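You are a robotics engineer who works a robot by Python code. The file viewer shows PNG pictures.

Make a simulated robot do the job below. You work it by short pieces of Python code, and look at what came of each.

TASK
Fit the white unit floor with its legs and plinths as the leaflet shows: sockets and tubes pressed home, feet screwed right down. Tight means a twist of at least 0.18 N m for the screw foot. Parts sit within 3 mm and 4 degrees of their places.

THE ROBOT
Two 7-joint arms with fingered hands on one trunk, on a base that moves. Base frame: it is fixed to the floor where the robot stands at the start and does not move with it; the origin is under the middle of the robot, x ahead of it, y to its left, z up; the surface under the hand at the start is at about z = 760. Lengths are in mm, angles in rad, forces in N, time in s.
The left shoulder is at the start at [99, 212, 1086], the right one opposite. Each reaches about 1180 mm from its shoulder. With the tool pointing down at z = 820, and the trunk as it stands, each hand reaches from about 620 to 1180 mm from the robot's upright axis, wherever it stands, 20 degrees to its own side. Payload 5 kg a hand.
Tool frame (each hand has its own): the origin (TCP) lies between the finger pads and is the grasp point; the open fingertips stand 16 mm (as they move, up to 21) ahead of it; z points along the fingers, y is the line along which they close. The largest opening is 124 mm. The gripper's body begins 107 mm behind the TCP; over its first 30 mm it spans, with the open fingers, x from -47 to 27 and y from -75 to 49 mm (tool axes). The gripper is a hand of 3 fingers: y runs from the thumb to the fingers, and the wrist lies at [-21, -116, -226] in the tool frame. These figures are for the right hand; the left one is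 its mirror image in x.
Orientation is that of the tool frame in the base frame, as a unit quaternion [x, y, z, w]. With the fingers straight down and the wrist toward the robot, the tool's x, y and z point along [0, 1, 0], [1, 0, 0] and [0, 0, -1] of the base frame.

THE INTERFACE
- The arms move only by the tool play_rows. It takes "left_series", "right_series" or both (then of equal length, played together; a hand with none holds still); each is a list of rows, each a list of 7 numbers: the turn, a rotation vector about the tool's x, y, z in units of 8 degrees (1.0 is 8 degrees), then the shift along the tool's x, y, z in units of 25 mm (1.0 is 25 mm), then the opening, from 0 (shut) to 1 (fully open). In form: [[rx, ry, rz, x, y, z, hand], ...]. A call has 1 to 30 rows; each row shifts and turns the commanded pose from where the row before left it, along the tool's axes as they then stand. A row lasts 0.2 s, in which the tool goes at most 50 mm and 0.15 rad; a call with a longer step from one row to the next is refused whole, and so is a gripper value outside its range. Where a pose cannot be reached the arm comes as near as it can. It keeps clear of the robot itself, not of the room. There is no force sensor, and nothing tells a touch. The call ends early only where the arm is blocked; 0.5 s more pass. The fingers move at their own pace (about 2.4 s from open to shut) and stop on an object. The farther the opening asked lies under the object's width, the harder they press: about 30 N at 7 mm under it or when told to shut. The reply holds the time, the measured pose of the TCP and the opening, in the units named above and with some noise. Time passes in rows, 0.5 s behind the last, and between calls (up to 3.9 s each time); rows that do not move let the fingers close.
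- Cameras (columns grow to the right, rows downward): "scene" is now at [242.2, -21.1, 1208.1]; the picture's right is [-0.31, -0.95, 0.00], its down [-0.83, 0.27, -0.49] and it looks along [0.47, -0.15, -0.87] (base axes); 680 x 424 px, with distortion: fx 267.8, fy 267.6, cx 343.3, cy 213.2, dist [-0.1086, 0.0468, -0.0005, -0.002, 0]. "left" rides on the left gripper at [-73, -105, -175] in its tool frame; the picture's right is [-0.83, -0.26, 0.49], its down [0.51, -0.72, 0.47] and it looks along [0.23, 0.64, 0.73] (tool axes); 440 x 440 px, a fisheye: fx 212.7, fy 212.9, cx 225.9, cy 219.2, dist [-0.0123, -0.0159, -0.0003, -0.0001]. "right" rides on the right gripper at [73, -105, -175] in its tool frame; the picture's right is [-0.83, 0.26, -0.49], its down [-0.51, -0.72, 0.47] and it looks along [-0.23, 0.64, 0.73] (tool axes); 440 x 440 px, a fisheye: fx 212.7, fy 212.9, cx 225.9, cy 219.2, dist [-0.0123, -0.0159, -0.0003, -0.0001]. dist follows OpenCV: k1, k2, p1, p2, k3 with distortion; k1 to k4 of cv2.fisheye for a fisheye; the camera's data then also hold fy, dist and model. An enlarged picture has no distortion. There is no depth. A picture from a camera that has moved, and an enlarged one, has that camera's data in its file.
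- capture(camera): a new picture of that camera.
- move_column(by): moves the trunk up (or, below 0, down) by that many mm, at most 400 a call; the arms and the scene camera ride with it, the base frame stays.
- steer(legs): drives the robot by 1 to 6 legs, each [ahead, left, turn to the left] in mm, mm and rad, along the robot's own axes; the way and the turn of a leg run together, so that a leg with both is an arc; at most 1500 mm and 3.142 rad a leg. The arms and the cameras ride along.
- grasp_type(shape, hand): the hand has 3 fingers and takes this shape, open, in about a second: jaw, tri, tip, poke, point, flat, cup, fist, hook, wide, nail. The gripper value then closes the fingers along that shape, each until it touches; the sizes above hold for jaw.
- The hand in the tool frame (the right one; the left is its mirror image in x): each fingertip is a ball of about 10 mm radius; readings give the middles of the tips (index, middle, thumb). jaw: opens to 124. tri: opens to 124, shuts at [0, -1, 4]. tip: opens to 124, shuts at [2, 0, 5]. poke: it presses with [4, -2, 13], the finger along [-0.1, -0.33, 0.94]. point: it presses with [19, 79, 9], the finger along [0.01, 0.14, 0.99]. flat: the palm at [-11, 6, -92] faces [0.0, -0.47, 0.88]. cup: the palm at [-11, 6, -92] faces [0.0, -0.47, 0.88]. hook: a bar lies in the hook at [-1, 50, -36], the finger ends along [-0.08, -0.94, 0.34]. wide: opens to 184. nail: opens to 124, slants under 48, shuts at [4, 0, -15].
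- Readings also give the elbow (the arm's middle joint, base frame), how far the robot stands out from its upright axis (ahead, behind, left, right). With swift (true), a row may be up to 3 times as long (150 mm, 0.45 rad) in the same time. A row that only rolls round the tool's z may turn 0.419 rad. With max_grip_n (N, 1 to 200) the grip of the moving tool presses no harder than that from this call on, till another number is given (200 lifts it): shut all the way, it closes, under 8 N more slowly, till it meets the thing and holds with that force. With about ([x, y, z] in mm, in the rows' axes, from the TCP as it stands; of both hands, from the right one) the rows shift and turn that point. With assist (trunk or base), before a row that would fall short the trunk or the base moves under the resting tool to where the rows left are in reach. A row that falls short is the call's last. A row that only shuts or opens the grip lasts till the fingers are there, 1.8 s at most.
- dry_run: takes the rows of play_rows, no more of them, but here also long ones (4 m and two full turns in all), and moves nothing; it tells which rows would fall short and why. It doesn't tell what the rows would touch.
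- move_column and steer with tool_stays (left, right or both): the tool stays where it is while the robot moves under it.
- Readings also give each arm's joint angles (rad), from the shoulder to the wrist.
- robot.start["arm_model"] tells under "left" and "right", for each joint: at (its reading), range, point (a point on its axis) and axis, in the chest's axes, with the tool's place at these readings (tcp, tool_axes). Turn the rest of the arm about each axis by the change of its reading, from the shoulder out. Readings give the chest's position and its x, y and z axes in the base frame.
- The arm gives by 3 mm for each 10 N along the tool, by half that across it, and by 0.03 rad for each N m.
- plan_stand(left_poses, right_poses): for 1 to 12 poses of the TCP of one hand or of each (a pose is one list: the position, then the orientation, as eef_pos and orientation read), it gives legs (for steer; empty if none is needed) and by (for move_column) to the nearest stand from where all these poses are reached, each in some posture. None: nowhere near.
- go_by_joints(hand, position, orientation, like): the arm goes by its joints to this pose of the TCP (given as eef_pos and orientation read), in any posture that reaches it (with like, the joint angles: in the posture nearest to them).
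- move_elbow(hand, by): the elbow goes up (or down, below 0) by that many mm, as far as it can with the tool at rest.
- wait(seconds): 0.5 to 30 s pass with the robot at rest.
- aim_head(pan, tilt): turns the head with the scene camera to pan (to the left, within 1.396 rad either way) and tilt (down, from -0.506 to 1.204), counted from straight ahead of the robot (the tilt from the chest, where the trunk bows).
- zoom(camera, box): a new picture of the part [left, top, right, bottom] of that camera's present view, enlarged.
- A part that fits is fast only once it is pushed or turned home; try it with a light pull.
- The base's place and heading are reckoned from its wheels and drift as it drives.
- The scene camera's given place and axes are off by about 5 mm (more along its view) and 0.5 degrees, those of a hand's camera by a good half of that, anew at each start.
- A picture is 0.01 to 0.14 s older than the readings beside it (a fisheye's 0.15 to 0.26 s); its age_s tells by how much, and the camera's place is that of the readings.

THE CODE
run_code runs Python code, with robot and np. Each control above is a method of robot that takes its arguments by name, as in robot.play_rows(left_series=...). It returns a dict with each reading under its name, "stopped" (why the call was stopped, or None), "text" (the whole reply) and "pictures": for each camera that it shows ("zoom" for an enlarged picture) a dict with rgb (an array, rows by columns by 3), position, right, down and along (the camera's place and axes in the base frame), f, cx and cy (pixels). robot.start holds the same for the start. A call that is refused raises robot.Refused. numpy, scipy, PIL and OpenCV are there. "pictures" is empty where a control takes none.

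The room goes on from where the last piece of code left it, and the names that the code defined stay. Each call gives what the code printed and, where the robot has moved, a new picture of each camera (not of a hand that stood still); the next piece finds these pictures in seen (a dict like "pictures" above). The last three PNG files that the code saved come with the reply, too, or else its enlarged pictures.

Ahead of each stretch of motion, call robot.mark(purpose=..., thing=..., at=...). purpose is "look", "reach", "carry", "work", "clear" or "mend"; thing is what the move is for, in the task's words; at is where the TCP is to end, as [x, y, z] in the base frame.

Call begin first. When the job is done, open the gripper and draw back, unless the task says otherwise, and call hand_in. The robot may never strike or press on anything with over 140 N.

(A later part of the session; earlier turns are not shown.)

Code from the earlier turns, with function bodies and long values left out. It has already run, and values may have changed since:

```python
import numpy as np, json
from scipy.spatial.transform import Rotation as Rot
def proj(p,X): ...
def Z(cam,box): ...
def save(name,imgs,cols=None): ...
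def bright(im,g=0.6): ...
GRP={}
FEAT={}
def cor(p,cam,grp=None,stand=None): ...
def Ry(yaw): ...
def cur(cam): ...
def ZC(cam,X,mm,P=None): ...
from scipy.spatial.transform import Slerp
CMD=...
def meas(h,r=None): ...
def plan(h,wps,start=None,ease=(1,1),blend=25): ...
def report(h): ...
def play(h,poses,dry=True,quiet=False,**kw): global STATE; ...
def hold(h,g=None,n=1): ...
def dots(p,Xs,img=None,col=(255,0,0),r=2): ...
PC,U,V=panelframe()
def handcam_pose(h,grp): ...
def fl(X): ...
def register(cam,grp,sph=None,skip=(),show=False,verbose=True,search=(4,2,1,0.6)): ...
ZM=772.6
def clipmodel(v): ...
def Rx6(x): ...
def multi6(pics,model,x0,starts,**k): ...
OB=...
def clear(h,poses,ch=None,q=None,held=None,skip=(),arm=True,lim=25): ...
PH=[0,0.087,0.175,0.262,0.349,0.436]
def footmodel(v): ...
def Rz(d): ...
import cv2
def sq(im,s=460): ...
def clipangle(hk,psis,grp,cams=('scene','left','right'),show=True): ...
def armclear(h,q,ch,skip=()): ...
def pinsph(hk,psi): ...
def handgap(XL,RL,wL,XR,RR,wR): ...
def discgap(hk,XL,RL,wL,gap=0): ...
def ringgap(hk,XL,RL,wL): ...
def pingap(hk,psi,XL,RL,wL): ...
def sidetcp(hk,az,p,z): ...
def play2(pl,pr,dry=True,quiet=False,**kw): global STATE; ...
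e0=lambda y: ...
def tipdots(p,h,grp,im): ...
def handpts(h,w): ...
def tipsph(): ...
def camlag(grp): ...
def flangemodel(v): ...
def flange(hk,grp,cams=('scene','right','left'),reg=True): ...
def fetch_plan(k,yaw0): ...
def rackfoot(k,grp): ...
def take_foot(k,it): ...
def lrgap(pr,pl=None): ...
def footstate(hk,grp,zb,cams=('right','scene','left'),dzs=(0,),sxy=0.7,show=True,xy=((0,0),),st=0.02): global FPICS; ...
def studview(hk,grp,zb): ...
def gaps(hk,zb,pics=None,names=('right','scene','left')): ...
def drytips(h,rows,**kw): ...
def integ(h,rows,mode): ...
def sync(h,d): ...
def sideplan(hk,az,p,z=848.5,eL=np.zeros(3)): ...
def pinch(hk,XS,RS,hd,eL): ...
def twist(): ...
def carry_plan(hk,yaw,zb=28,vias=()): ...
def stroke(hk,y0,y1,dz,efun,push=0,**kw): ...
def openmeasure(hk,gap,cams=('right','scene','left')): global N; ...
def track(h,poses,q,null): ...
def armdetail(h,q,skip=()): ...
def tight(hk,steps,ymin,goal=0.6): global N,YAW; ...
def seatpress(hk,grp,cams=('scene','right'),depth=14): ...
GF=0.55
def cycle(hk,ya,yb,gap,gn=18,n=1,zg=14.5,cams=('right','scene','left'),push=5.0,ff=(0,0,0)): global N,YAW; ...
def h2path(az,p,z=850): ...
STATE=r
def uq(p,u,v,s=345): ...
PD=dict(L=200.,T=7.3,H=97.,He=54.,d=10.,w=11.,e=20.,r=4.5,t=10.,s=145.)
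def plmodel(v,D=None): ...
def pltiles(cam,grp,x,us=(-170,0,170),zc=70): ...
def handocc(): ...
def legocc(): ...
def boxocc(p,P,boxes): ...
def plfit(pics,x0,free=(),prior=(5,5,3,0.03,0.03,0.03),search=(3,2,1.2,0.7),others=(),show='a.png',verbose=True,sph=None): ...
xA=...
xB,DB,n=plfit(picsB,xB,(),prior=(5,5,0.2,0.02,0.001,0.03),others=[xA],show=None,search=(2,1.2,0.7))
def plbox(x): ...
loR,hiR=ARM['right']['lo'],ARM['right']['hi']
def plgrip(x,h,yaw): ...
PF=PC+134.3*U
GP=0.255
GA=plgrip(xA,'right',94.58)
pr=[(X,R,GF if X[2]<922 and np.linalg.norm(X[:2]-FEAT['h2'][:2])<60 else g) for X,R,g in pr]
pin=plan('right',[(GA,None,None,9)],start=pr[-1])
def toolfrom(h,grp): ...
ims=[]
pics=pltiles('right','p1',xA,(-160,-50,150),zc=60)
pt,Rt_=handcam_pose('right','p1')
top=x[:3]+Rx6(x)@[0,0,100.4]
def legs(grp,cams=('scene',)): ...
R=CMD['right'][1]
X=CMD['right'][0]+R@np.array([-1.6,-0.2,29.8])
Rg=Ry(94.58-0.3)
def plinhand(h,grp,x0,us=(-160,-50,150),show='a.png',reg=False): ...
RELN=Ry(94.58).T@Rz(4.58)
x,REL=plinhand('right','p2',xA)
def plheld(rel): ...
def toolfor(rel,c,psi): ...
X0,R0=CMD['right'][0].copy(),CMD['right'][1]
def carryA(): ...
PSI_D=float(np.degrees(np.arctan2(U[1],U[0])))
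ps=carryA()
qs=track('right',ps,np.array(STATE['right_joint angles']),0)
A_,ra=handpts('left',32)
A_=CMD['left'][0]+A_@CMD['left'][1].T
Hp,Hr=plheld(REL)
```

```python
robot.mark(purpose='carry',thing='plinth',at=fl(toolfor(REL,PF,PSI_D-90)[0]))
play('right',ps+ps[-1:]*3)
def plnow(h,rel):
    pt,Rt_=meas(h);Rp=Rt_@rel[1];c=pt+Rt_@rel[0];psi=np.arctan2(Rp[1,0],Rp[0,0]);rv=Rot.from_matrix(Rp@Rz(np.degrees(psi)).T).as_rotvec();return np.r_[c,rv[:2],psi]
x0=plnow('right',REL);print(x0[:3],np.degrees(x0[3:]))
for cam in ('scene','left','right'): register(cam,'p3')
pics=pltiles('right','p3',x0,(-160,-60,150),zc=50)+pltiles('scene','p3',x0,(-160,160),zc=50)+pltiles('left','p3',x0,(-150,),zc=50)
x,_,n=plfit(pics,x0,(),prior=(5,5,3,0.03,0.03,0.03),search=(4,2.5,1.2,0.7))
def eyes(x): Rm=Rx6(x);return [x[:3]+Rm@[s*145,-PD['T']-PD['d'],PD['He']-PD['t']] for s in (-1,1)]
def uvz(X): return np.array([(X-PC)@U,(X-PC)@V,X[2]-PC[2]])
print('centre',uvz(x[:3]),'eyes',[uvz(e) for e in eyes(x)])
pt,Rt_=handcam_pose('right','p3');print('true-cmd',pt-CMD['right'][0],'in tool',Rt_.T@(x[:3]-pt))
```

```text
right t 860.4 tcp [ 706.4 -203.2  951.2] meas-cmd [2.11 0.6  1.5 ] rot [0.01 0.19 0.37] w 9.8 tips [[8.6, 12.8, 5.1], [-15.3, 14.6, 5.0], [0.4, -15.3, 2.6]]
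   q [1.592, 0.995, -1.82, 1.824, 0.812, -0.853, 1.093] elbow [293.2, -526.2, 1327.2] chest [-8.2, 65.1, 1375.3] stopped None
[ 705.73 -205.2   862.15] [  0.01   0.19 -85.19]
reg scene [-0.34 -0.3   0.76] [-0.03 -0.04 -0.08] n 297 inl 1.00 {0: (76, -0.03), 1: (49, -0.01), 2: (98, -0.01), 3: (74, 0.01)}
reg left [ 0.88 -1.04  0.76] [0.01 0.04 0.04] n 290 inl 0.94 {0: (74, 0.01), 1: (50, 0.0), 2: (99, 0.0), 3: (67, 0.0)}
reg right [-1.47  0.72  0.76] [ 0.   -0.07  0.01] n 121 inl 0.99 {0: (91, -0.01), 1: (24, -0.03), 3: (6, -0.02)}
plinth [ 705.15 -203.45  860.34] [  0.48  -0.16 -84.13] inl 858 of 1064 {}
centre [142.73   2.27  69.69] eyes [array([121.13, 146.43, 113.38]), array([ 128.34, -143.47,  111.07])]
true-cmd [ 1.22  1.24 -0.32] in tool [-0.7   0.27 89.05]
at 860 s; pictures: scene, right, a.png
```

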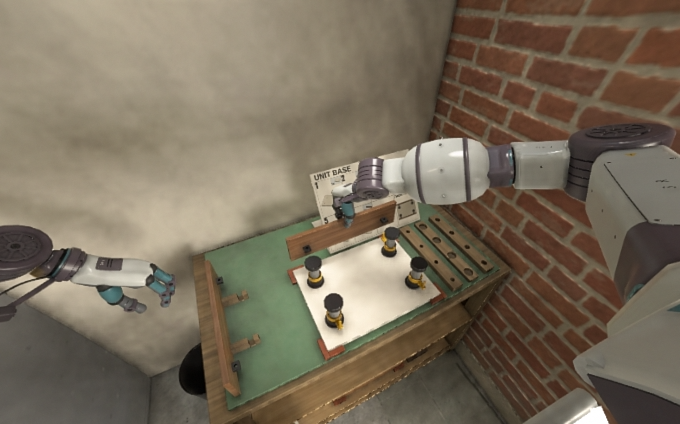

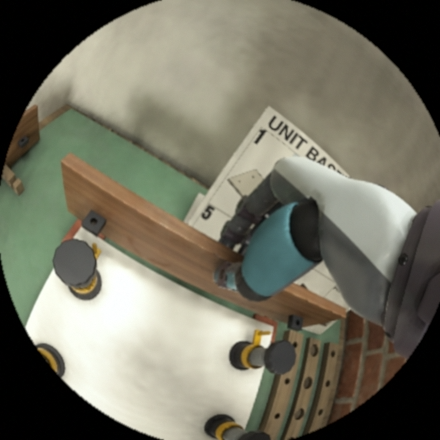

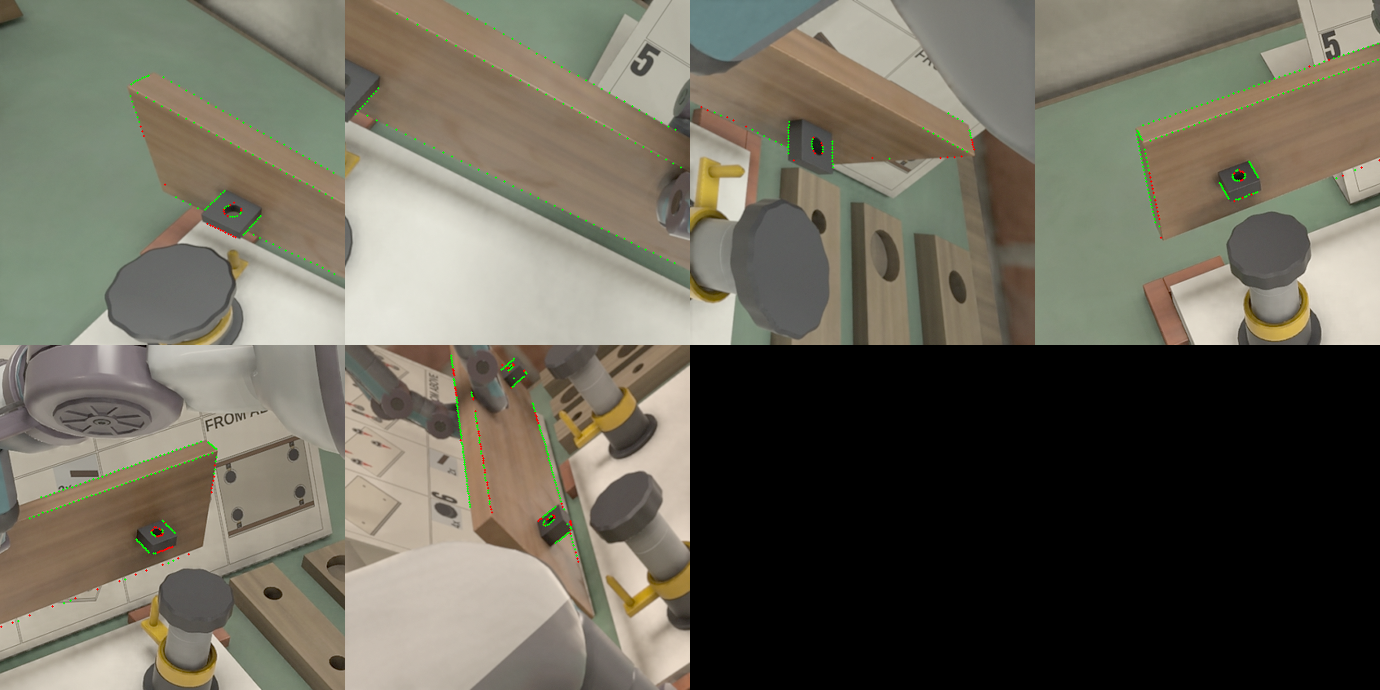

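```python
def pltarget(h,x,u,v,b,psi):
    """tool pose that brings the plinth, now at x, to (u,v,b) upright at psi"""
    Q=Rz(psi)@Rx6(x).T;c=PC+u*U+v*V+[0,0,b];X,R,_=CMD[h];return c+Q@(X-x[:3]),Q@R
def pins(hks,grp,cams):
    out=[]
    for hk in hks:
        psi=PSI_D+(0 if hk in('h1','h3') else 180);c=FEAT[hk];d=np.array([np.cos(np.radians(psi)),np.sin(np.radians(psi)),0]);m=c+[0,0,42]+25*d;pics=[]
        for cam in cams:
            p=cor(cur(cam),cam,grp);u,v=proj(p,m);r=max(16,213*42/np.linalg.norm(p['position']-m))
            if cam!='scene' and np.hypot(u-226,v-219)>190: continue
            pics.append(cor(ZC(cam,m,70) if cam=='scene' else Z(cam,[u-r,v-r,u+r,v+r]),cam,grp))
        sph=[(c+[0,0,z],16.5) for z in range(50,84,6)]+[(c+[0,0,97],25)]+handocc()
        x,info,ims,n=multi6(pics,clipmodel,np.r_[c+[0,0,28],0,0,0],[(0,0,0,0,0,np.radians(psi+a)) for a in (-4,-2,0,2,4)],prior=(0.6,0.6,0.3,0.003,0.003,0.1),sph=sph)
        pin=x[:3]+Rx6(x)@[41.5,0,35.5];print(hk,'pin',uvz(pin),'dpsi %.1f'%(np.degrees(x[5])-psi),n);out.append(uvz(pin))
    return out
PA=pins(('h1','h3'),'p3',('scene','left','right'))
vc=np.mean([p[1] for p in PA]);uc=np.mean([p[0] for p in PA])+PD['T']+PD['d'];print(uc,vc)
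w=[pltarget('right',x,uc+7,vc,66,PSI_D-90),pltarget('right',x,uc+6,vc,36,PSI_D-90),pltarget('right',x,uc,vc,27,PSI_D-90)]
ps=plan('right',[(w[0][0],w[0][1],None,3),(w[1][0],None,None,9),(w[2][0],None,None,4)],blend=4);print(len(ps))
play('right',ps+ps[-1:]*3)
for cam in ('scene','left','right'): register(cam,'p4',verbose=False)
x0=np.r_[PC+uc*U+vc*V+[0,0,27],0,0,np.radians(PSI_D-90)]
pics=pltiles('right','p4',x0,(-160,-60,150),zc=50)+pltiles('scene','p4',x0,(-160,160),zc=50)+pltiles('left','p4',x0,(-150,),zc=50)
x,_,n=plfit(pics,x0,(),prior=(5,5,3,0.03,0.03,0.03),search=(3,2,1.2,0.7))
print('centre',uvz(x[:3]),'eyes',[uvz(e) for e in eyes(x)])
```

```text
h1 pin [116.28 146.19  63.69] dpsi 1.6 263
h3 pin [ 116.22 -143.58   63.75] dpsi 2.5 307
134.1020721621979 1.3066928063391146
9
right t 862.9 tcp [ 697.  -202.2  906.5] meas-cmd [ 0.98  2.46 -0.52] rot [-0.01  0.16  0.41] w 9.5 tips [[6.2, 13.3, 4.7], [-15.2, 12.8, 4.3], [0.4, -15.3, 2.6]]
   q [1.517, 0.979, -1.813, 1.805, 0.723, -0.846, 1.161] elbow [296.1, -523.1, 1304.8] chest [-8.3, 65.2, 1375.3] stopped None
plinth [ 696.58 -204.46  818.37] [ -0.03  -0.31 -86.4 ] inl 494 of 726 {}
centre [134.11   1.92  27.72] eyes [array([118.16, 147.2 ,  70.11]), array([ 113.92, -142.77,   70.35])]
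at 863 s; pictures: scene, right, a.png
```

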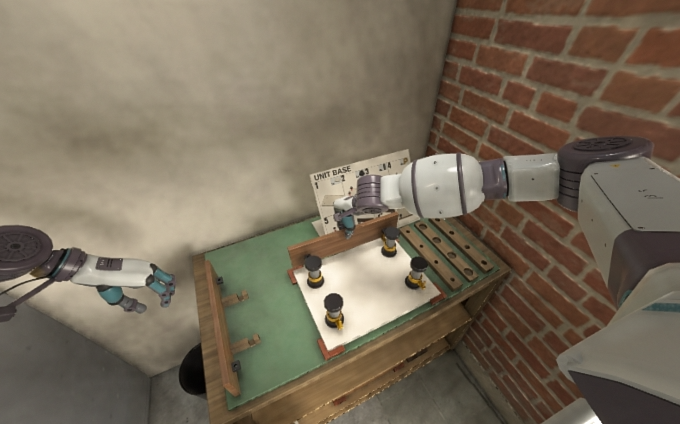

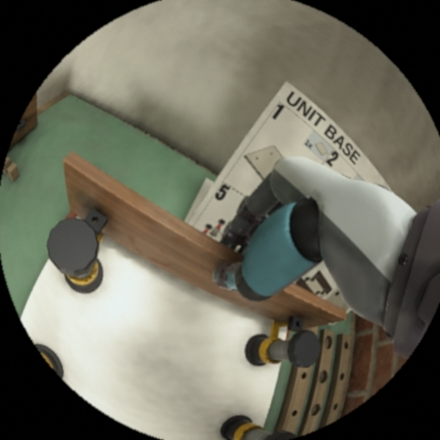

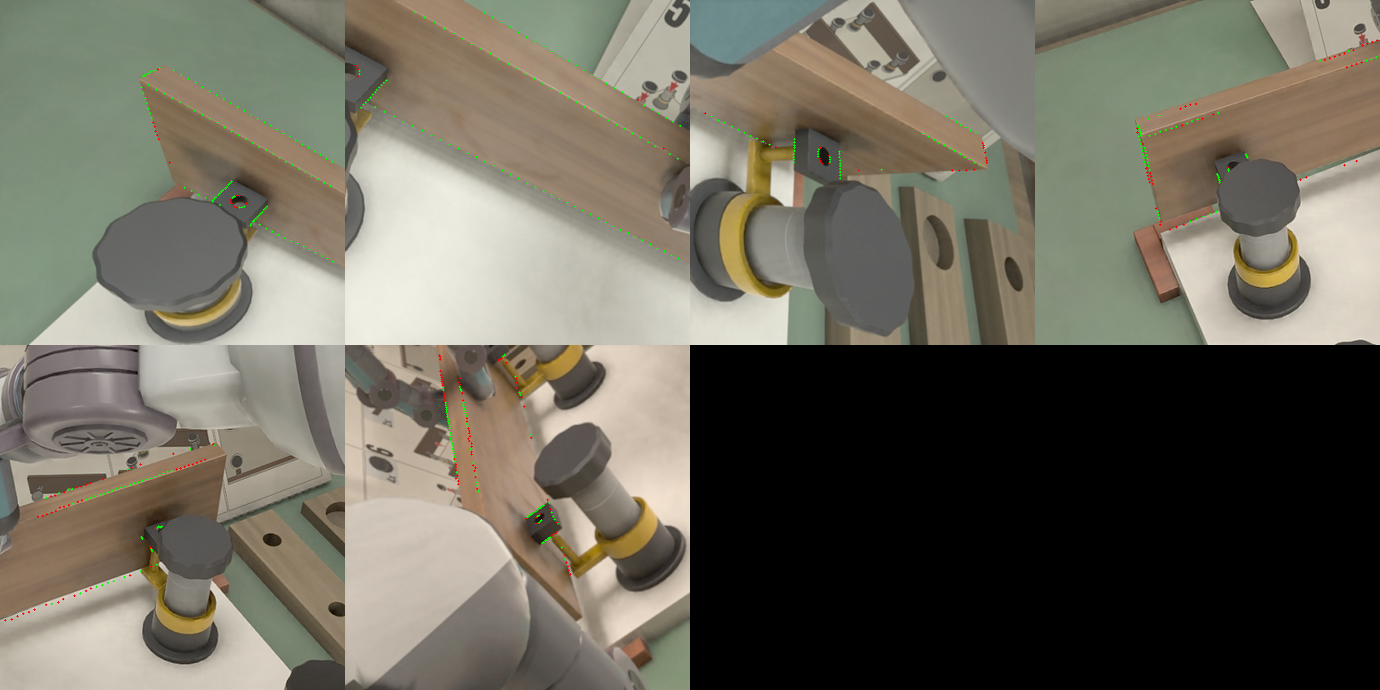

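```python
for cam in ('scene','left','right'): register(cam,'p5')
PP={'right':pltiles('right','p5',x0,(-160,-60,150),zc=50),'scene':pltiles('scene','p5',x0,(-160,160),zc=50),'left':pltiles('left','p5',x0,(-150,),zc=50)}
for cam in PP:
    best=max((plfit(PP[cam],x0+[0,0,0,0,0,np.radians(d)],(),prior=(5,5,0.5 if cam!='right' else 3,0.01,0.02,0.03),search=(2.5,1.5,1,0.7),show=None,verbose=False) for d in (-1,-0.5,0,0.5)),key=lambda o:o[2]);xx=best[0]
    print(cam,best[2],uvz(xx[:3]),np.degrees(xx[3:]),[uvz(e) for e in eyes(xx)])
best=max((plfit(sum(PP.values(),[]),x0+[0,0,0,0,0,np.radians(d)],(),prior=(5,5,3,0.02,0.02,0.03),search=(2,1.2,0.7),show=None,verbose=False) for d in (-1,-0.5,0,0.5)),key=lambda o:o[2]);x=best[0]
print('all',best[2],uvz(x[:3]),np.degrees(x[3:]),[uvz(e) for e in eyes(x)])
def eyeviews(hks,PINS,grp,cams=('left','right','scene'),name='b.png'):
    ims=[]
    for hk,pn in zip(hks,PINS):
        X=PC+pn[0]*U+pn[1]*V+[0,0,63.7]
        for cam in cams:
            p=cor(cur(cam),cam,grp);u,v=proj(p,X+[0,0,4]);dist=np.linalg.norm(p['position']-X)
            if cam!='scene' and np.hypot(u-226,v-219)>195: ims.append(np.zeros((460,460,3),np.uint8));continue
            p=cor(ZC(cam,X+[0,0,4],40),cam,grp);im=np.ascontiguousarray(bright(p['rgb']));u,v=proj(p,X+[0,0,4]);r=int(p['f']*32/dist)
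            k=460/(2*r);M=np.array([[k,0,230-k*u],[0,k,230-k*v]]);im=cv2.warpAffine(im,M,(460,460),flags=cv2.INTER_CUBIC)
            for z in np.arange(-24,30,2.):
                a,b=proj(p,X+[0,0,z]);cv2.circle(im,(int(round(230+k*(a-u))),int(round(230+k*(b-v)))),1 if z else 2,(255,0,0) if z else (0,0,255),-1)
            ims.append(im)
    save(name,ims,len(cams))
eyeviews(('h1','h3'),PA,'p5')
```

```text
reg scene [-0.35 -0.14  0.7 ] [-0.01 -0.04 -0.1 ] n 286 inl 0.97 {0: (65, -0.12), 1: (49, 0.01), 2: (99, -0.0), 3: (73, 0.01)}
reg left [ 0.31 -1.12 -0.  ] [-0.01  0.05  0.07] n 214 inl 0.90 {1: (48, -0.01), 2: (99, 0.01), 3: (67, -0.02)}
reg right [-0.29  0.62  0.33] [-0.01  0.02  0.03] n 26 inl 0.85 {0: (1, -0.04), 1: (24, -0.03), 3: (1, -0.06)}
right 282 [134.03   1.95  27.7 ] [ -0.16  -0.31 -86.48] [array([118.31, 147.35,  69.74]), array([ 113.63, -142.61,   70.67])]
scene 321 [135.96   0.16  27.78] [ -0.77  -1.35 -87.93] [array([123.19, 146.4 ,  67.88]), array([ 111.15, -143.32,   72.02])]
left 159 [134.34   2.7   27.49] [  0.11   0.07 -85.47] [array([116.3 , 147.58,  70.41]), array([ 116.77, -142.42,   69.81])]
all 485 [134.08   1.92  27.68] [ -0.02  -0.31 -86.39] [array([118.1 , 147.19,  70.09]), array([ 113.89, -142.78,   70.28])]
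at 863 s; pictures: b.png
```

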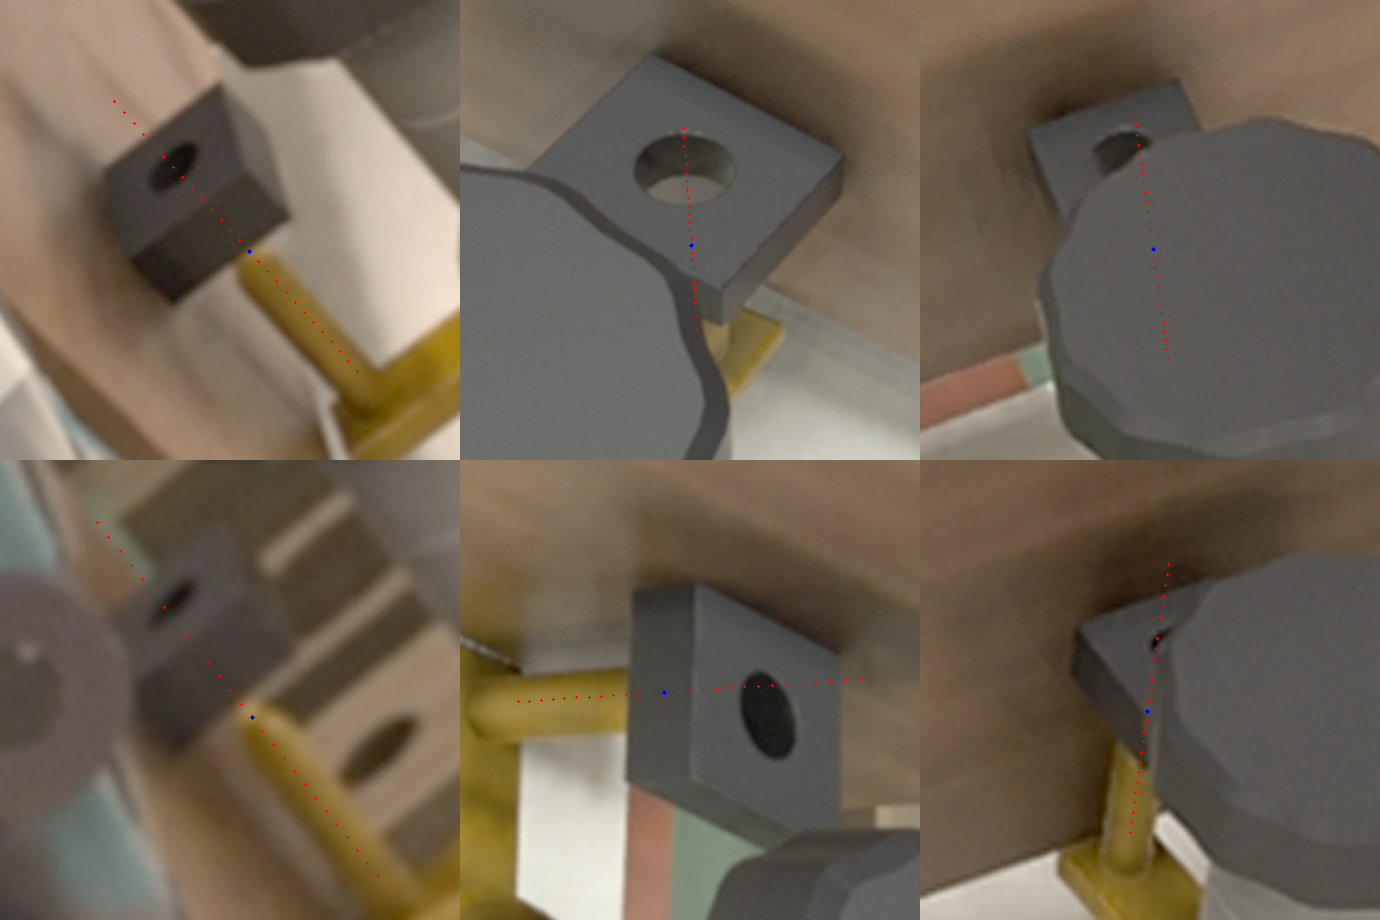

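```python
STATE=robot.wait(seconds=2.0);report('right')
def plmeasure(grp,x0,hand='right',side=1,cams=('right','scene','left')):
    PP={}
    for cam in cams:
        try: register(cam,grp,verbose=False)
        except Exception: GRP[cam,grp]=np.zeros(6);print('no reg',cam)
        PP[cam]=pltiles(cam,grp,x0,{'scene':(-160,160)}.get(cam,(-160,-60,150) if cam==hand else (-150*side,)),zc=50)
    for cam in PP:
        best=max((plfit(PP[cam],x0+[0,0,0,0,0,np.radians(d)],(),prior=(5,5,0.7 if cam!=hand else 3,0.01,0.02,0.03),search=(2.5,1.5,1,0.7),show=None,verbose=False) for d in (-1.5,-0.7,0,0.7,1.5)),key=lambda o:o[2]);xx=best[0]
        print(cam,best[2],uvz(xx[:3]),np.degrees(xx[3:]),[uvz(e) for e in eyes(xx)],'age',cur(cam).get('age_s'))
    x,_,n=max((plfit(sum(PP.values(),[]),x0+[0,0,0,0,0,np.radians(d)],(),prior=(5,5,3,0.02,0.02,0.03),search=(2.5,1.5,1,0.7),show=None,verbose=False) for d in (-1.5,-0.7,0,0.7,1.5)),key=lambda o:o[2])
    x,_,n=plfit(sum(PP.values(),[]),x,(),prior=(5,5,3,0.02,0.02,0.03),search=(1,0.7))
    print('all',uvz(x[:3]),[uvz(e) for e in eyes(x)]);return x
x=plmeasure('p6',x0+[0,0,0.7,0,0,0])
eyeviews(('h1','h3'),PA,'p6')
```

```text
right t 864.9 tcp [ 697.3 -202.3  906. ] meas-cmd [ 1.28  2.36 -1.02] rot [ 0.15  0.17 -0.07] w 9.5 tips [[6.2, 13.3, 4.7], [-15.2, 12.8, 4.3], [0.4, -15.3, 2.6]]
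   q [1.513, 0.977, -1.812, 1.805, 0.719, -0.85, 1.169] elbow [297.7, -522.6, 1301.6] chest [-8.3, 65.2, 1375.3] stopped None
right 229 [134.18  -0.37  27.65] [ -0.2    0.11 -87.88] [array([122.3 , 145.37,  69.78]), array([ 110.58, -144.39,   70.79])] age 0.157
scene 321 [135.54   0.3   28.12] [ -0.59  -1.46 -87.91] [array([122.62, 146.41,  68.63]), array([ 110.71, -143.32,   71.88])] age 0.014
left 135 [136.24  -1.25  28.21] [ -0.1   -1.68 -87.68] [array([122.56, 144.48,  69.84]), array([ 111.8 , -145.32,   70.7 ])] age 0.206
plinth [ 697.47 -206.65  817.18] [ -0.99  -0.03 -88.4 ] inl 626 of 881 {}
all [134.82  -0.34  26.53] [array([124.21, 146.08,  66.63]), array([ 109.86, -143.52,   71.62])]
at 865 s; pictures: scene, a.png, b.png
```

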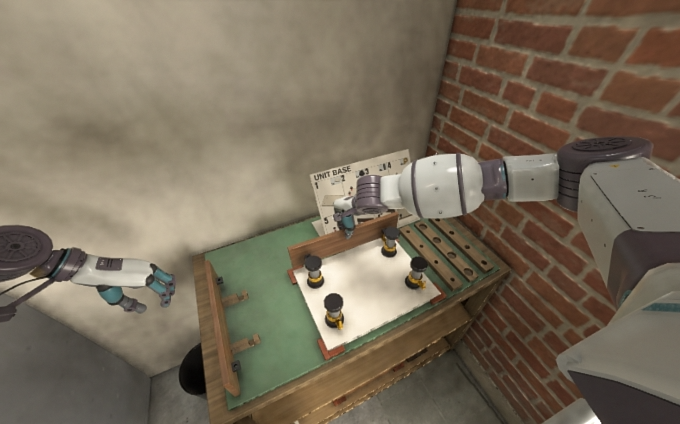

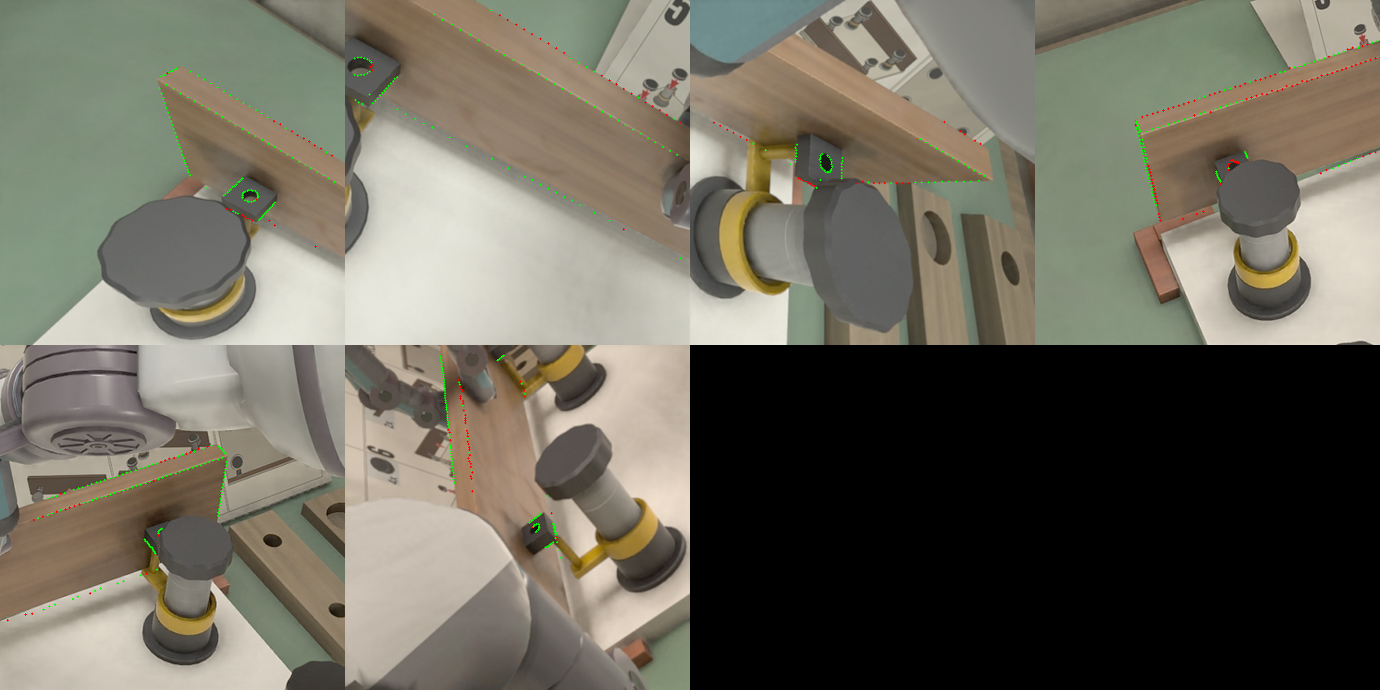

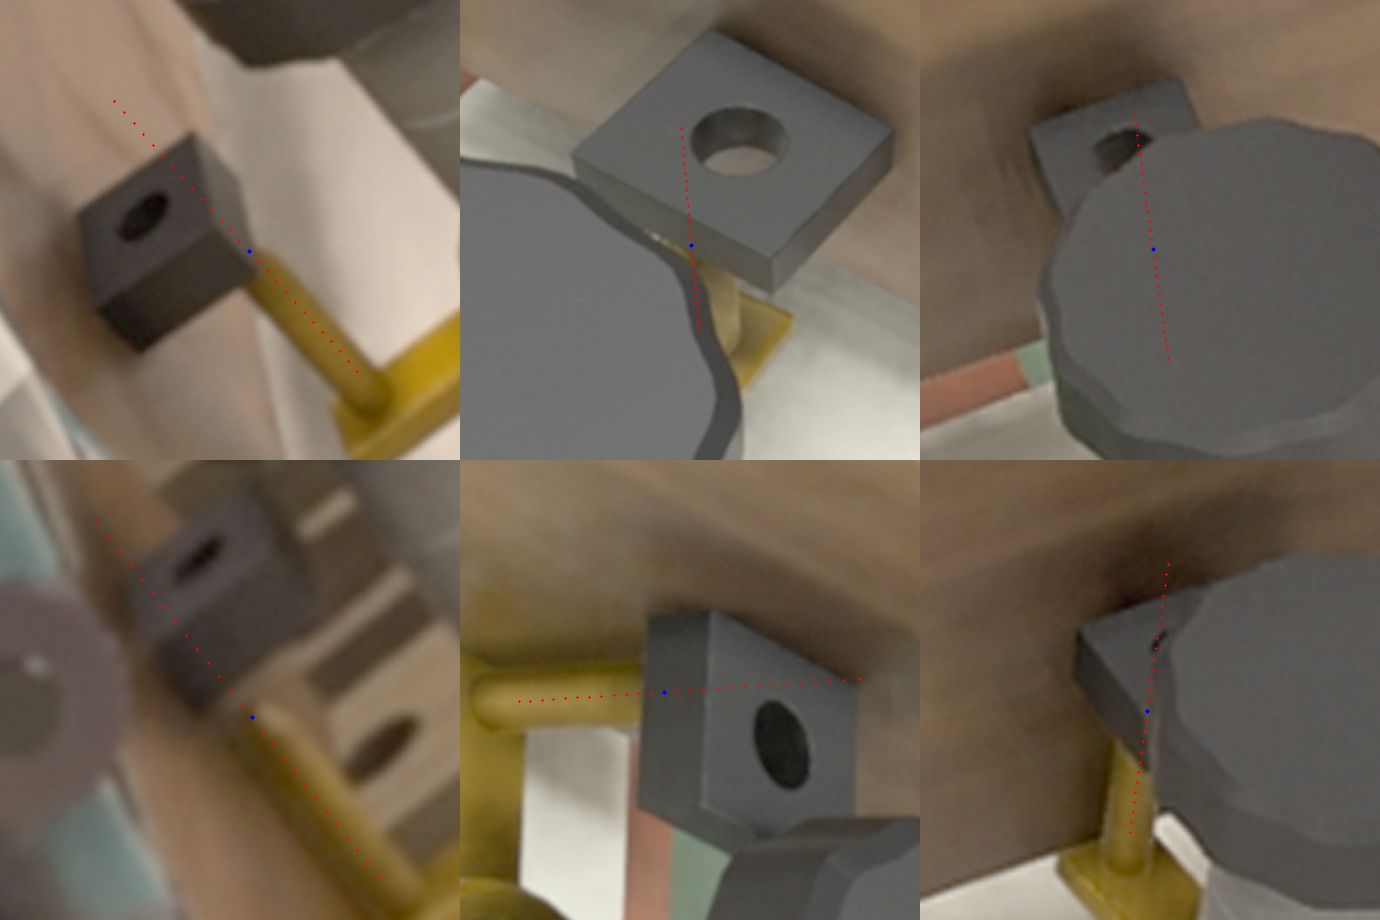

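```python
xc=np.r_[PC+134.8*U+0.2*V+[0,0,27.4],np.radians([-0.75,-0.3,-88.35])]
Xn,Rn=pltarget('right',xc,uc,vc,25.5,PSI_D-90)
def slow(h,X,R,n):
    X0,R0,g=CMD[h];sl=Slerp([0,1],Rot.from_matrix([R0,R]));return [(X0+(X-X0)*t,sl([t]).as_matrix()[0],g) for t in 0.5-0.5*np.cos(np.pi*np.arange(1,n+1)/n)]
ps=slow('right',Xn,Rn,5);play('right',ps+ps[-1:]*4)
x0=np.r_[PC+uc*U+vc*V+[0,0,25.5],0,0,np.radians(PSI_D-90)]
x=plmeasure('p7',x0);eyeviews(('h1','h3'),PA,'p7')
```

```text
right t 867.0 tcp [ 697.5 -203.4  904.4] meas-cmd [ 1.81  1.42 -0.73] rot [-0.25 -0.13  0.22] w 9.6 tips [[11.0, 11.7, 4.4], [-16.4, 13.6, 3.7], [1.6, -15.7, 2.7]]
   q [1.532, 0.983, -1.841, 1.792, 0.75, -0.794, 1.114] elbow [297.4, -525.3, 1308.5] chest [-8.5, 65.3, 1375.5] stopped None
right 92 [132.81   1.56  27.13] [ -0.34   0.57 -85.17] [array([114.42, 146.65,  69.17]), array([ 116.38, -143.34,   70.65])] age 0.182
scene 299 [136.71   0.02  26.81] [ -0.24  -2.8  -84.69] [array([114.66, 145.06,  67.23]), array([ 118.99, -144.89,   69.76])] age 0.039
left 184 [134.72   6.36  26.03] [  1.72  -0.88 -82.95] [array([109.51, 149.13,  72.31]), array([ 122.77, -140.46,   64.23])] age 0.198
plinth [ 697.11 -203.9   817.1 ] [  1.04  -1.41 -83.54] inl 432 of 636 {}
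all [134.68   2.43  26.45] [array([110.6 , 146.01,  70.77]), array([ 120.9 , -143.78,   66.35])]
at 867 s; pictures: scene, a.png, b.png
```

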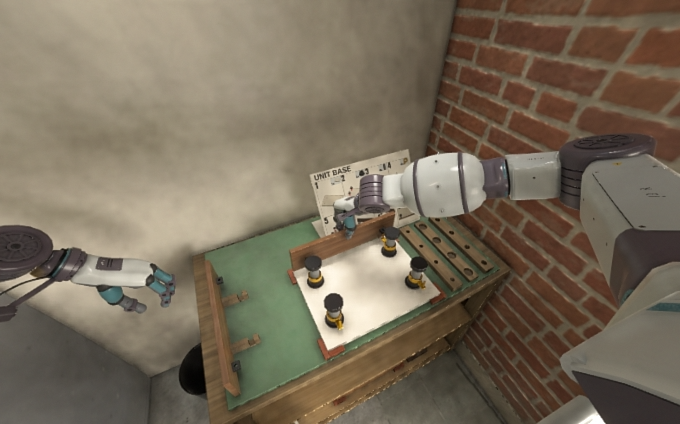

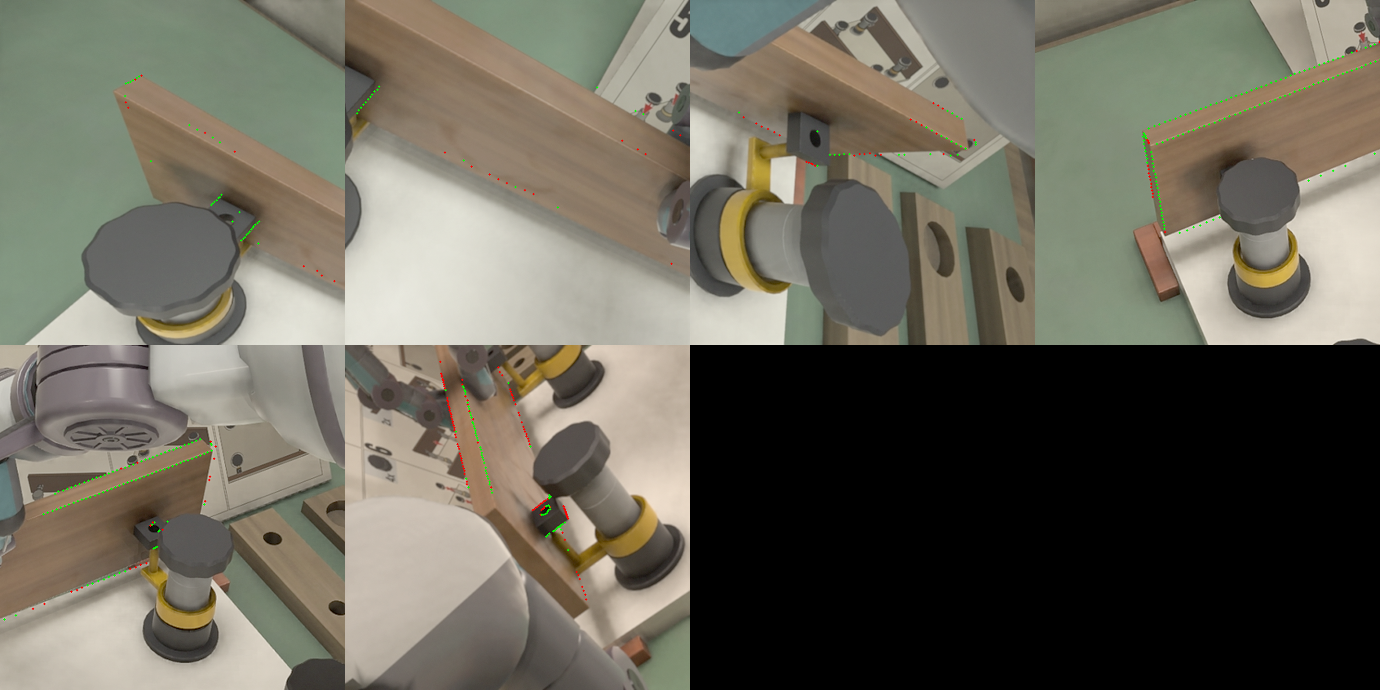

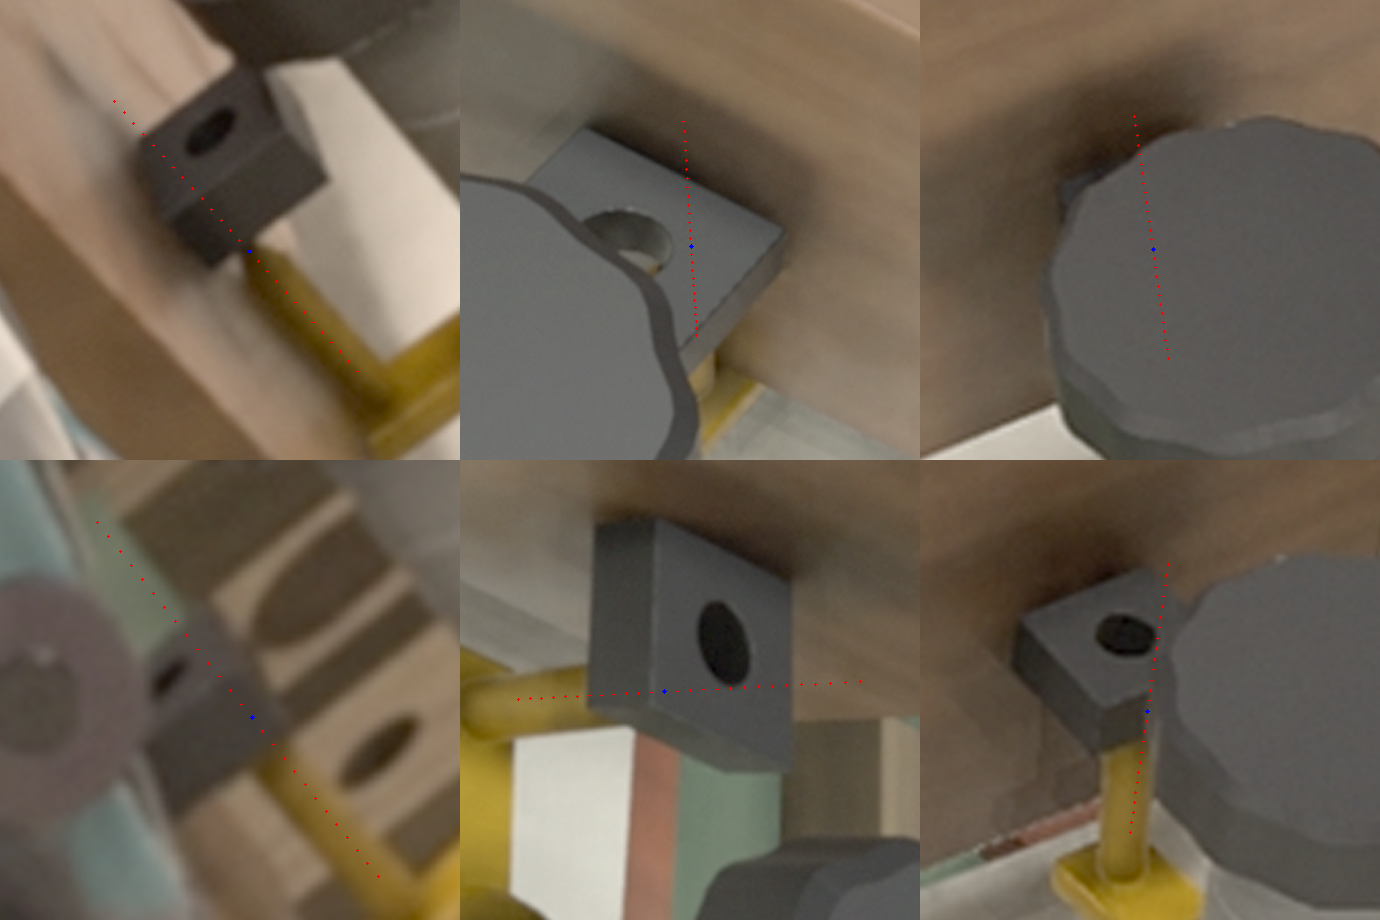

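```python
X0=CMD['right'][0].copy()
ps=slow('right',X0-6.3*U-0.3*V,CMD['right'][1],4);ps+=plan('right',[(ps[-1][0]-[0,0,4.5],None,None,2)],start=ps[-1])
robot.mark(purpose='work',thing='plinth (eyes on to the pins)',at=fl(toolfor(REL,PF,PSI_D-90)[0]))
play('right',ps+ps[-1:]*3)
for cam in ('scene','left','right'): register(cam,'p8',verbose=False)
eyeviews(('h1','h3'),PA,'p8')
```

```text
right t 869.3 tcp [ 691.7 -205.2  902.4] meas-cmd [2.27 0.41 1.77] rot [-0.17 -0.21 -0.03] w 9.9 tips [[11.0, 11.7, 4.4], [-16.4, 13.6, 3.7], [1.6, -15.7, 2.7]]
   q [1.52, 0.991, -1.836, 1.805, 0.731, -0.794, 1.127] elbow [294.5, -529.0, 1303.6] chest [-8.4, 65.2, 1375.5] stopped None
at 869 s; pictures: scene, right, b.png
```

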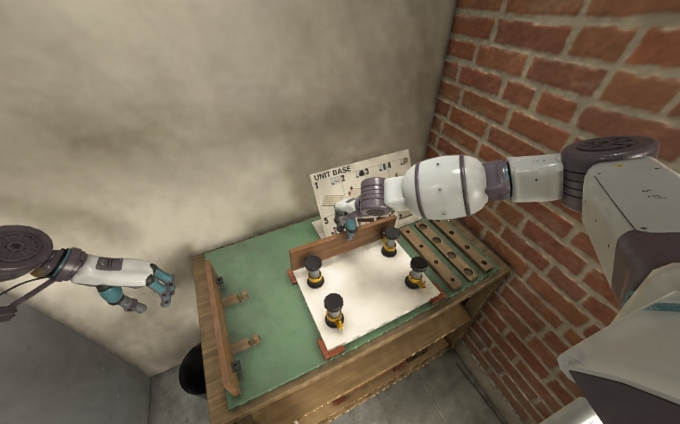

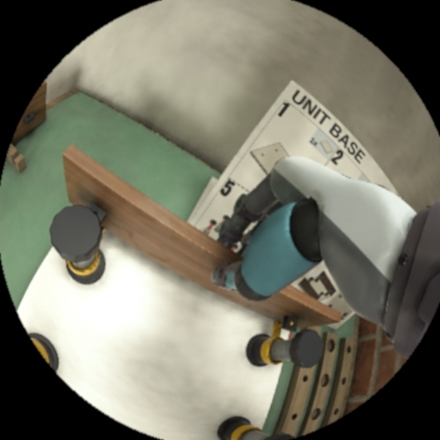

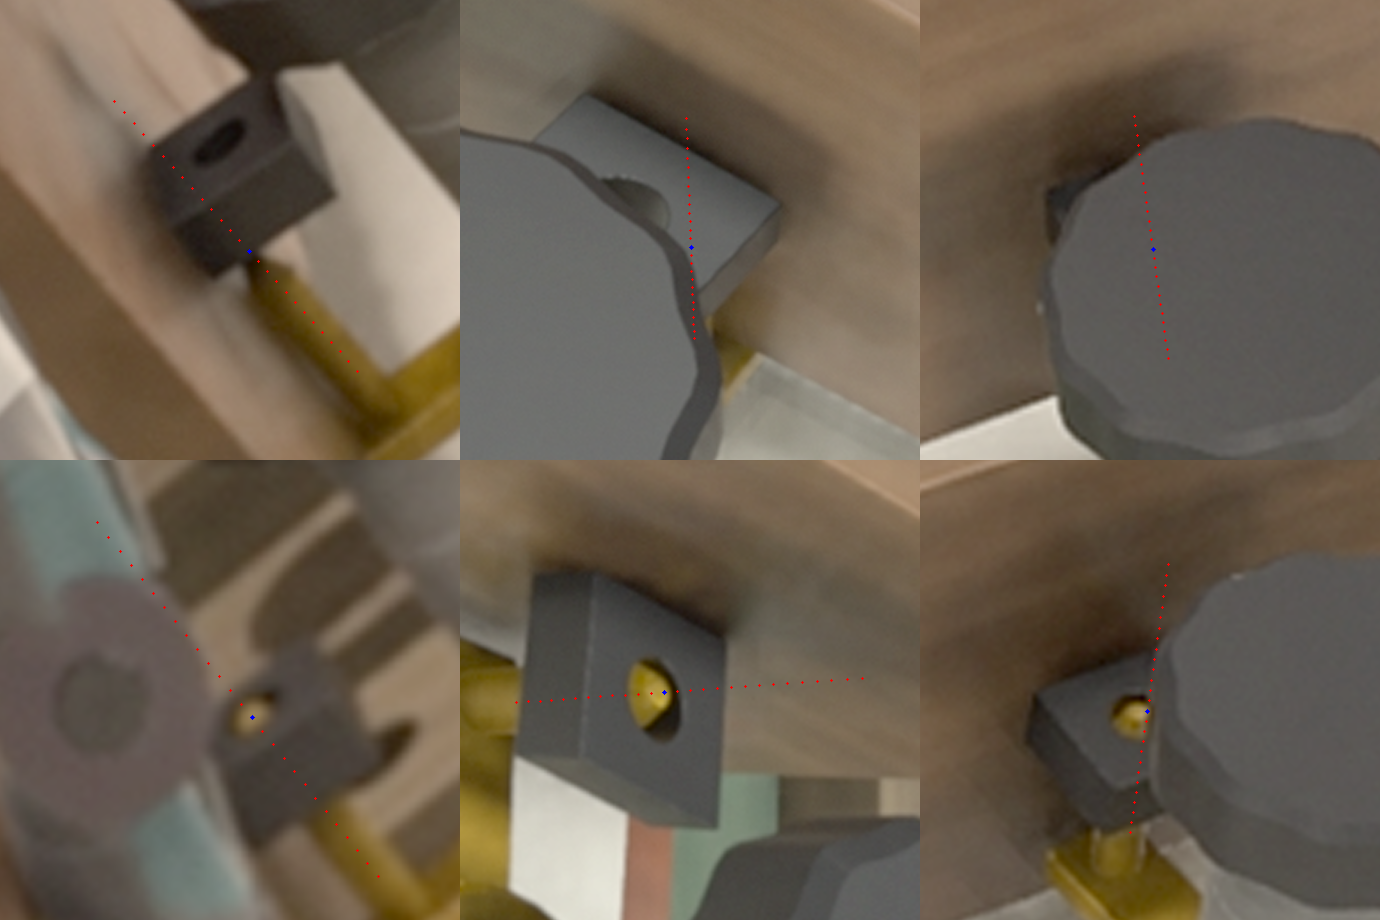

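```python
print(PD, PA, CMD['right'])
grp='A9'
for c in ('scene','left','right'):
    try: register(c,grp)
    except Exception as e: print(c,'fail',e)
eyeviews(('h1','h3'),PA,grp)
```

```text
{'L': 199.6, 'T': 7.15, 'H': 100.4, 'He': 52.3, 'd': 10.7, 'w': 11.0, 'e': 20.8, 'r': 4.25, 't': 9.7, 's': 145.0} [array([116.28, 146.19,  63.69]), array([ 116.22, -143.58,   63.75])] [array([ 689.43, -205.61,  900.63]), array([[-0.1 ,  0.99, -0.01],
       [ 0.99,  0.1 ,  0.  ],
       [ 0.  , -0.01, -1.  ]]), 0.0]
reg scene [ 0.06 -0.03  0.43] [ 0.01 -0.06 -0.06] n 220 inl 1.00 {1: (49, 0.0), 2: (97, 0.0), 3: (74, -0.01)}
reg left [ 0.   -0.27 -0.47] [-0.03  0.01 -0.12] n 148 inl 0.94 {0: (2, 0.4), 1: (47, 0.03), 2: (99, 0.01)}
reg right [-0.31  0.73  0.95] [0.   0.02 0.03] n 21 inl 1.00 {1: (19, -0.01), 3: (2, -0.07)}
at 869 s; pictures: b.png
```

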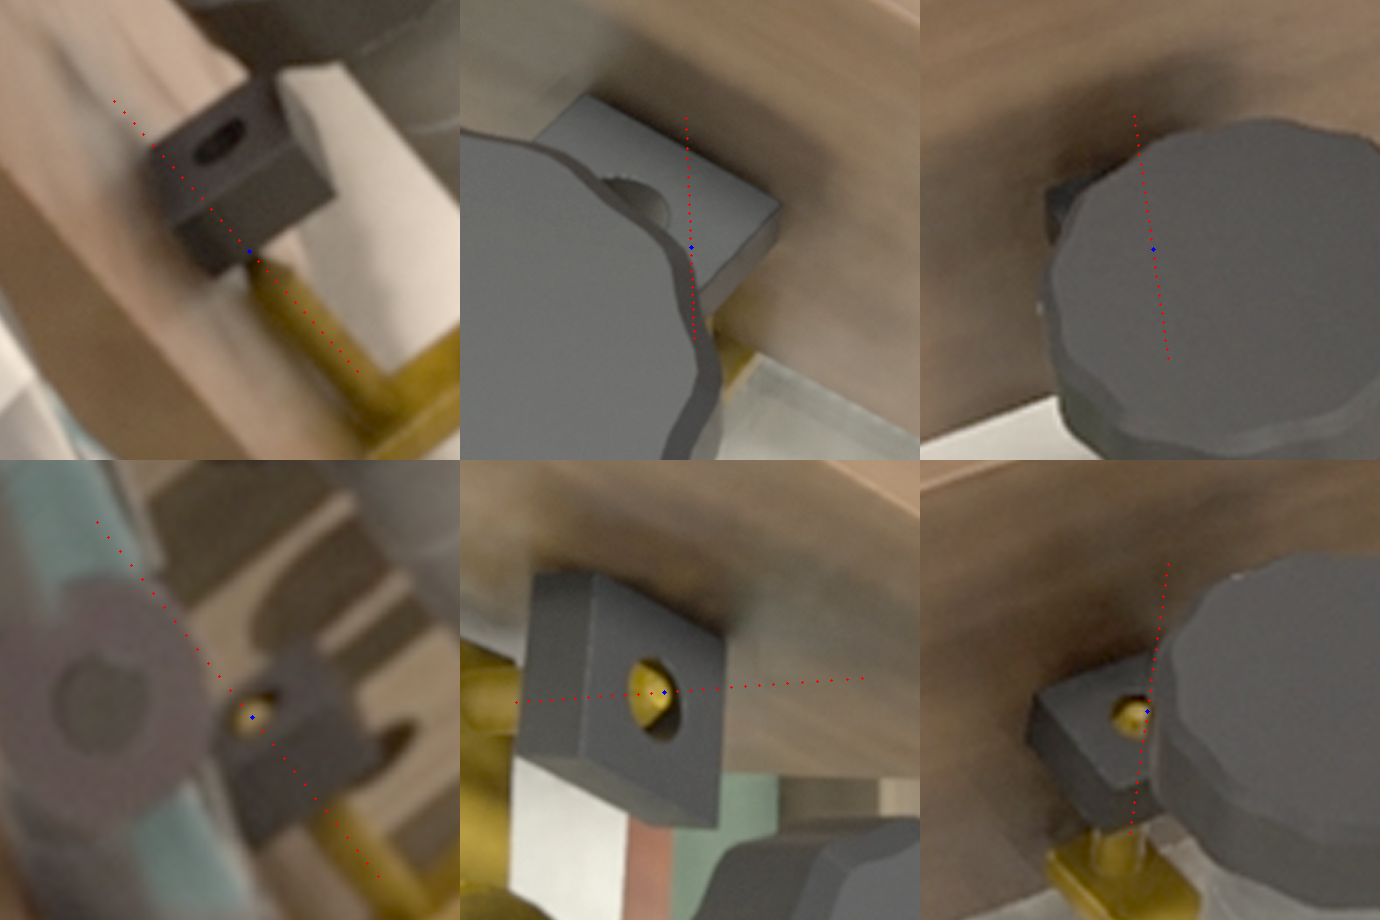

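```python
report('right')
x0=plnow('right',REL);print(uvz(x0[:3]),np.degrees(x0[3:]))
try: print(uvz(xA[:3]),np.degrees(xA[3:]))
except Exception as e: print(e)
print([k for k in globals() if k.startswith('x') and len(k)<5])
```

```text
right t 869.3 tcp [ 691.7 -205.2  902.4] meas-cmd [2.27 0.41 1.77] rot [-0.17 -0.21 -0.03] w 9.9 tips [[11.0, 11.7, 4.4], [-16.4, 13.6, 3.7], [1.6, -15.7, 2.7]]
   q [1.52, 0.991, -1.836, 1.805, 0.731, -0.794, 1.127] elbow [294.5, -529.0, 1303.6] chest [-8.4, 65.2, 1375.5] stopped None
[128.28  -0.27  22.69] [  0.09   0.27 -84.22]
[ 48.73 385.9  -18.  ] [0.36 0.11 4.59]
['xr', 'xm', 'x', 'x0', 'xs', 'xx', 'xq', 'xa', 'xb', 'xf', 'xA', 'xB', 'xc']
at 869 s; pictures: none, as the robot has not moved
```

```python
for k in ('x','xc','xf','xs'):
    try: print(k,uvz(globals()[k][:3]),np.degrees(globals()[k][3:]))
    except Exception as e: print(k,e)
xg=np.r_[PC+130.3*U+1.0*V+[0,0,17.8],np.radians([2.8,0.2,-84.0])]
xm_=plmeasure(grp,xg)
print(np.degrees(xm_[3:]))
```

```text
x [134.68   2.43  26.45] [  1.04  -1.41 -83.54]
xc [134.8   0.2  27.4] [ -0.75  -0.3  -88.35]
xf [ -74.3  -147.89  118.  ] [-1.3   0.95  0.  ]
xs [ 74.99 144.91  28.01] [0.   0.   4.44]
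right 196 [129.06   0.7   22.3 ] [  4.69  -0.79 -83.43] [array([104.87, 141.06,  75.89]), array([ 115.87, -147.81,   52.79])] age 0.173
scene 166 [130.1    3.36  18.1 ] [  3.32   0.45 -83.81] [array([107.99, 145.02,  69.13]), array([ 116.81, -144.35,   52.19])] age 0.03
left 165 [132.11   0.55  18.22] [  3.03  -1.19 -84.46] [array([110.33, 142.83,  67.63]), array([ 116.1 , -146.74,   52.95])] age 0.222
plinth [ 694.01 -203.86  809.99] [  3.1   -1.23 -84.41] inl 496 of 718 {}
all [131.59   2.71  19.34] [array([109.66, 144.92,  68.88]), array([ 115.67, -144.63,   53.9 ])]
[  3.1   -1.23 -84.41]
at 869 s; pictures: a.png
```

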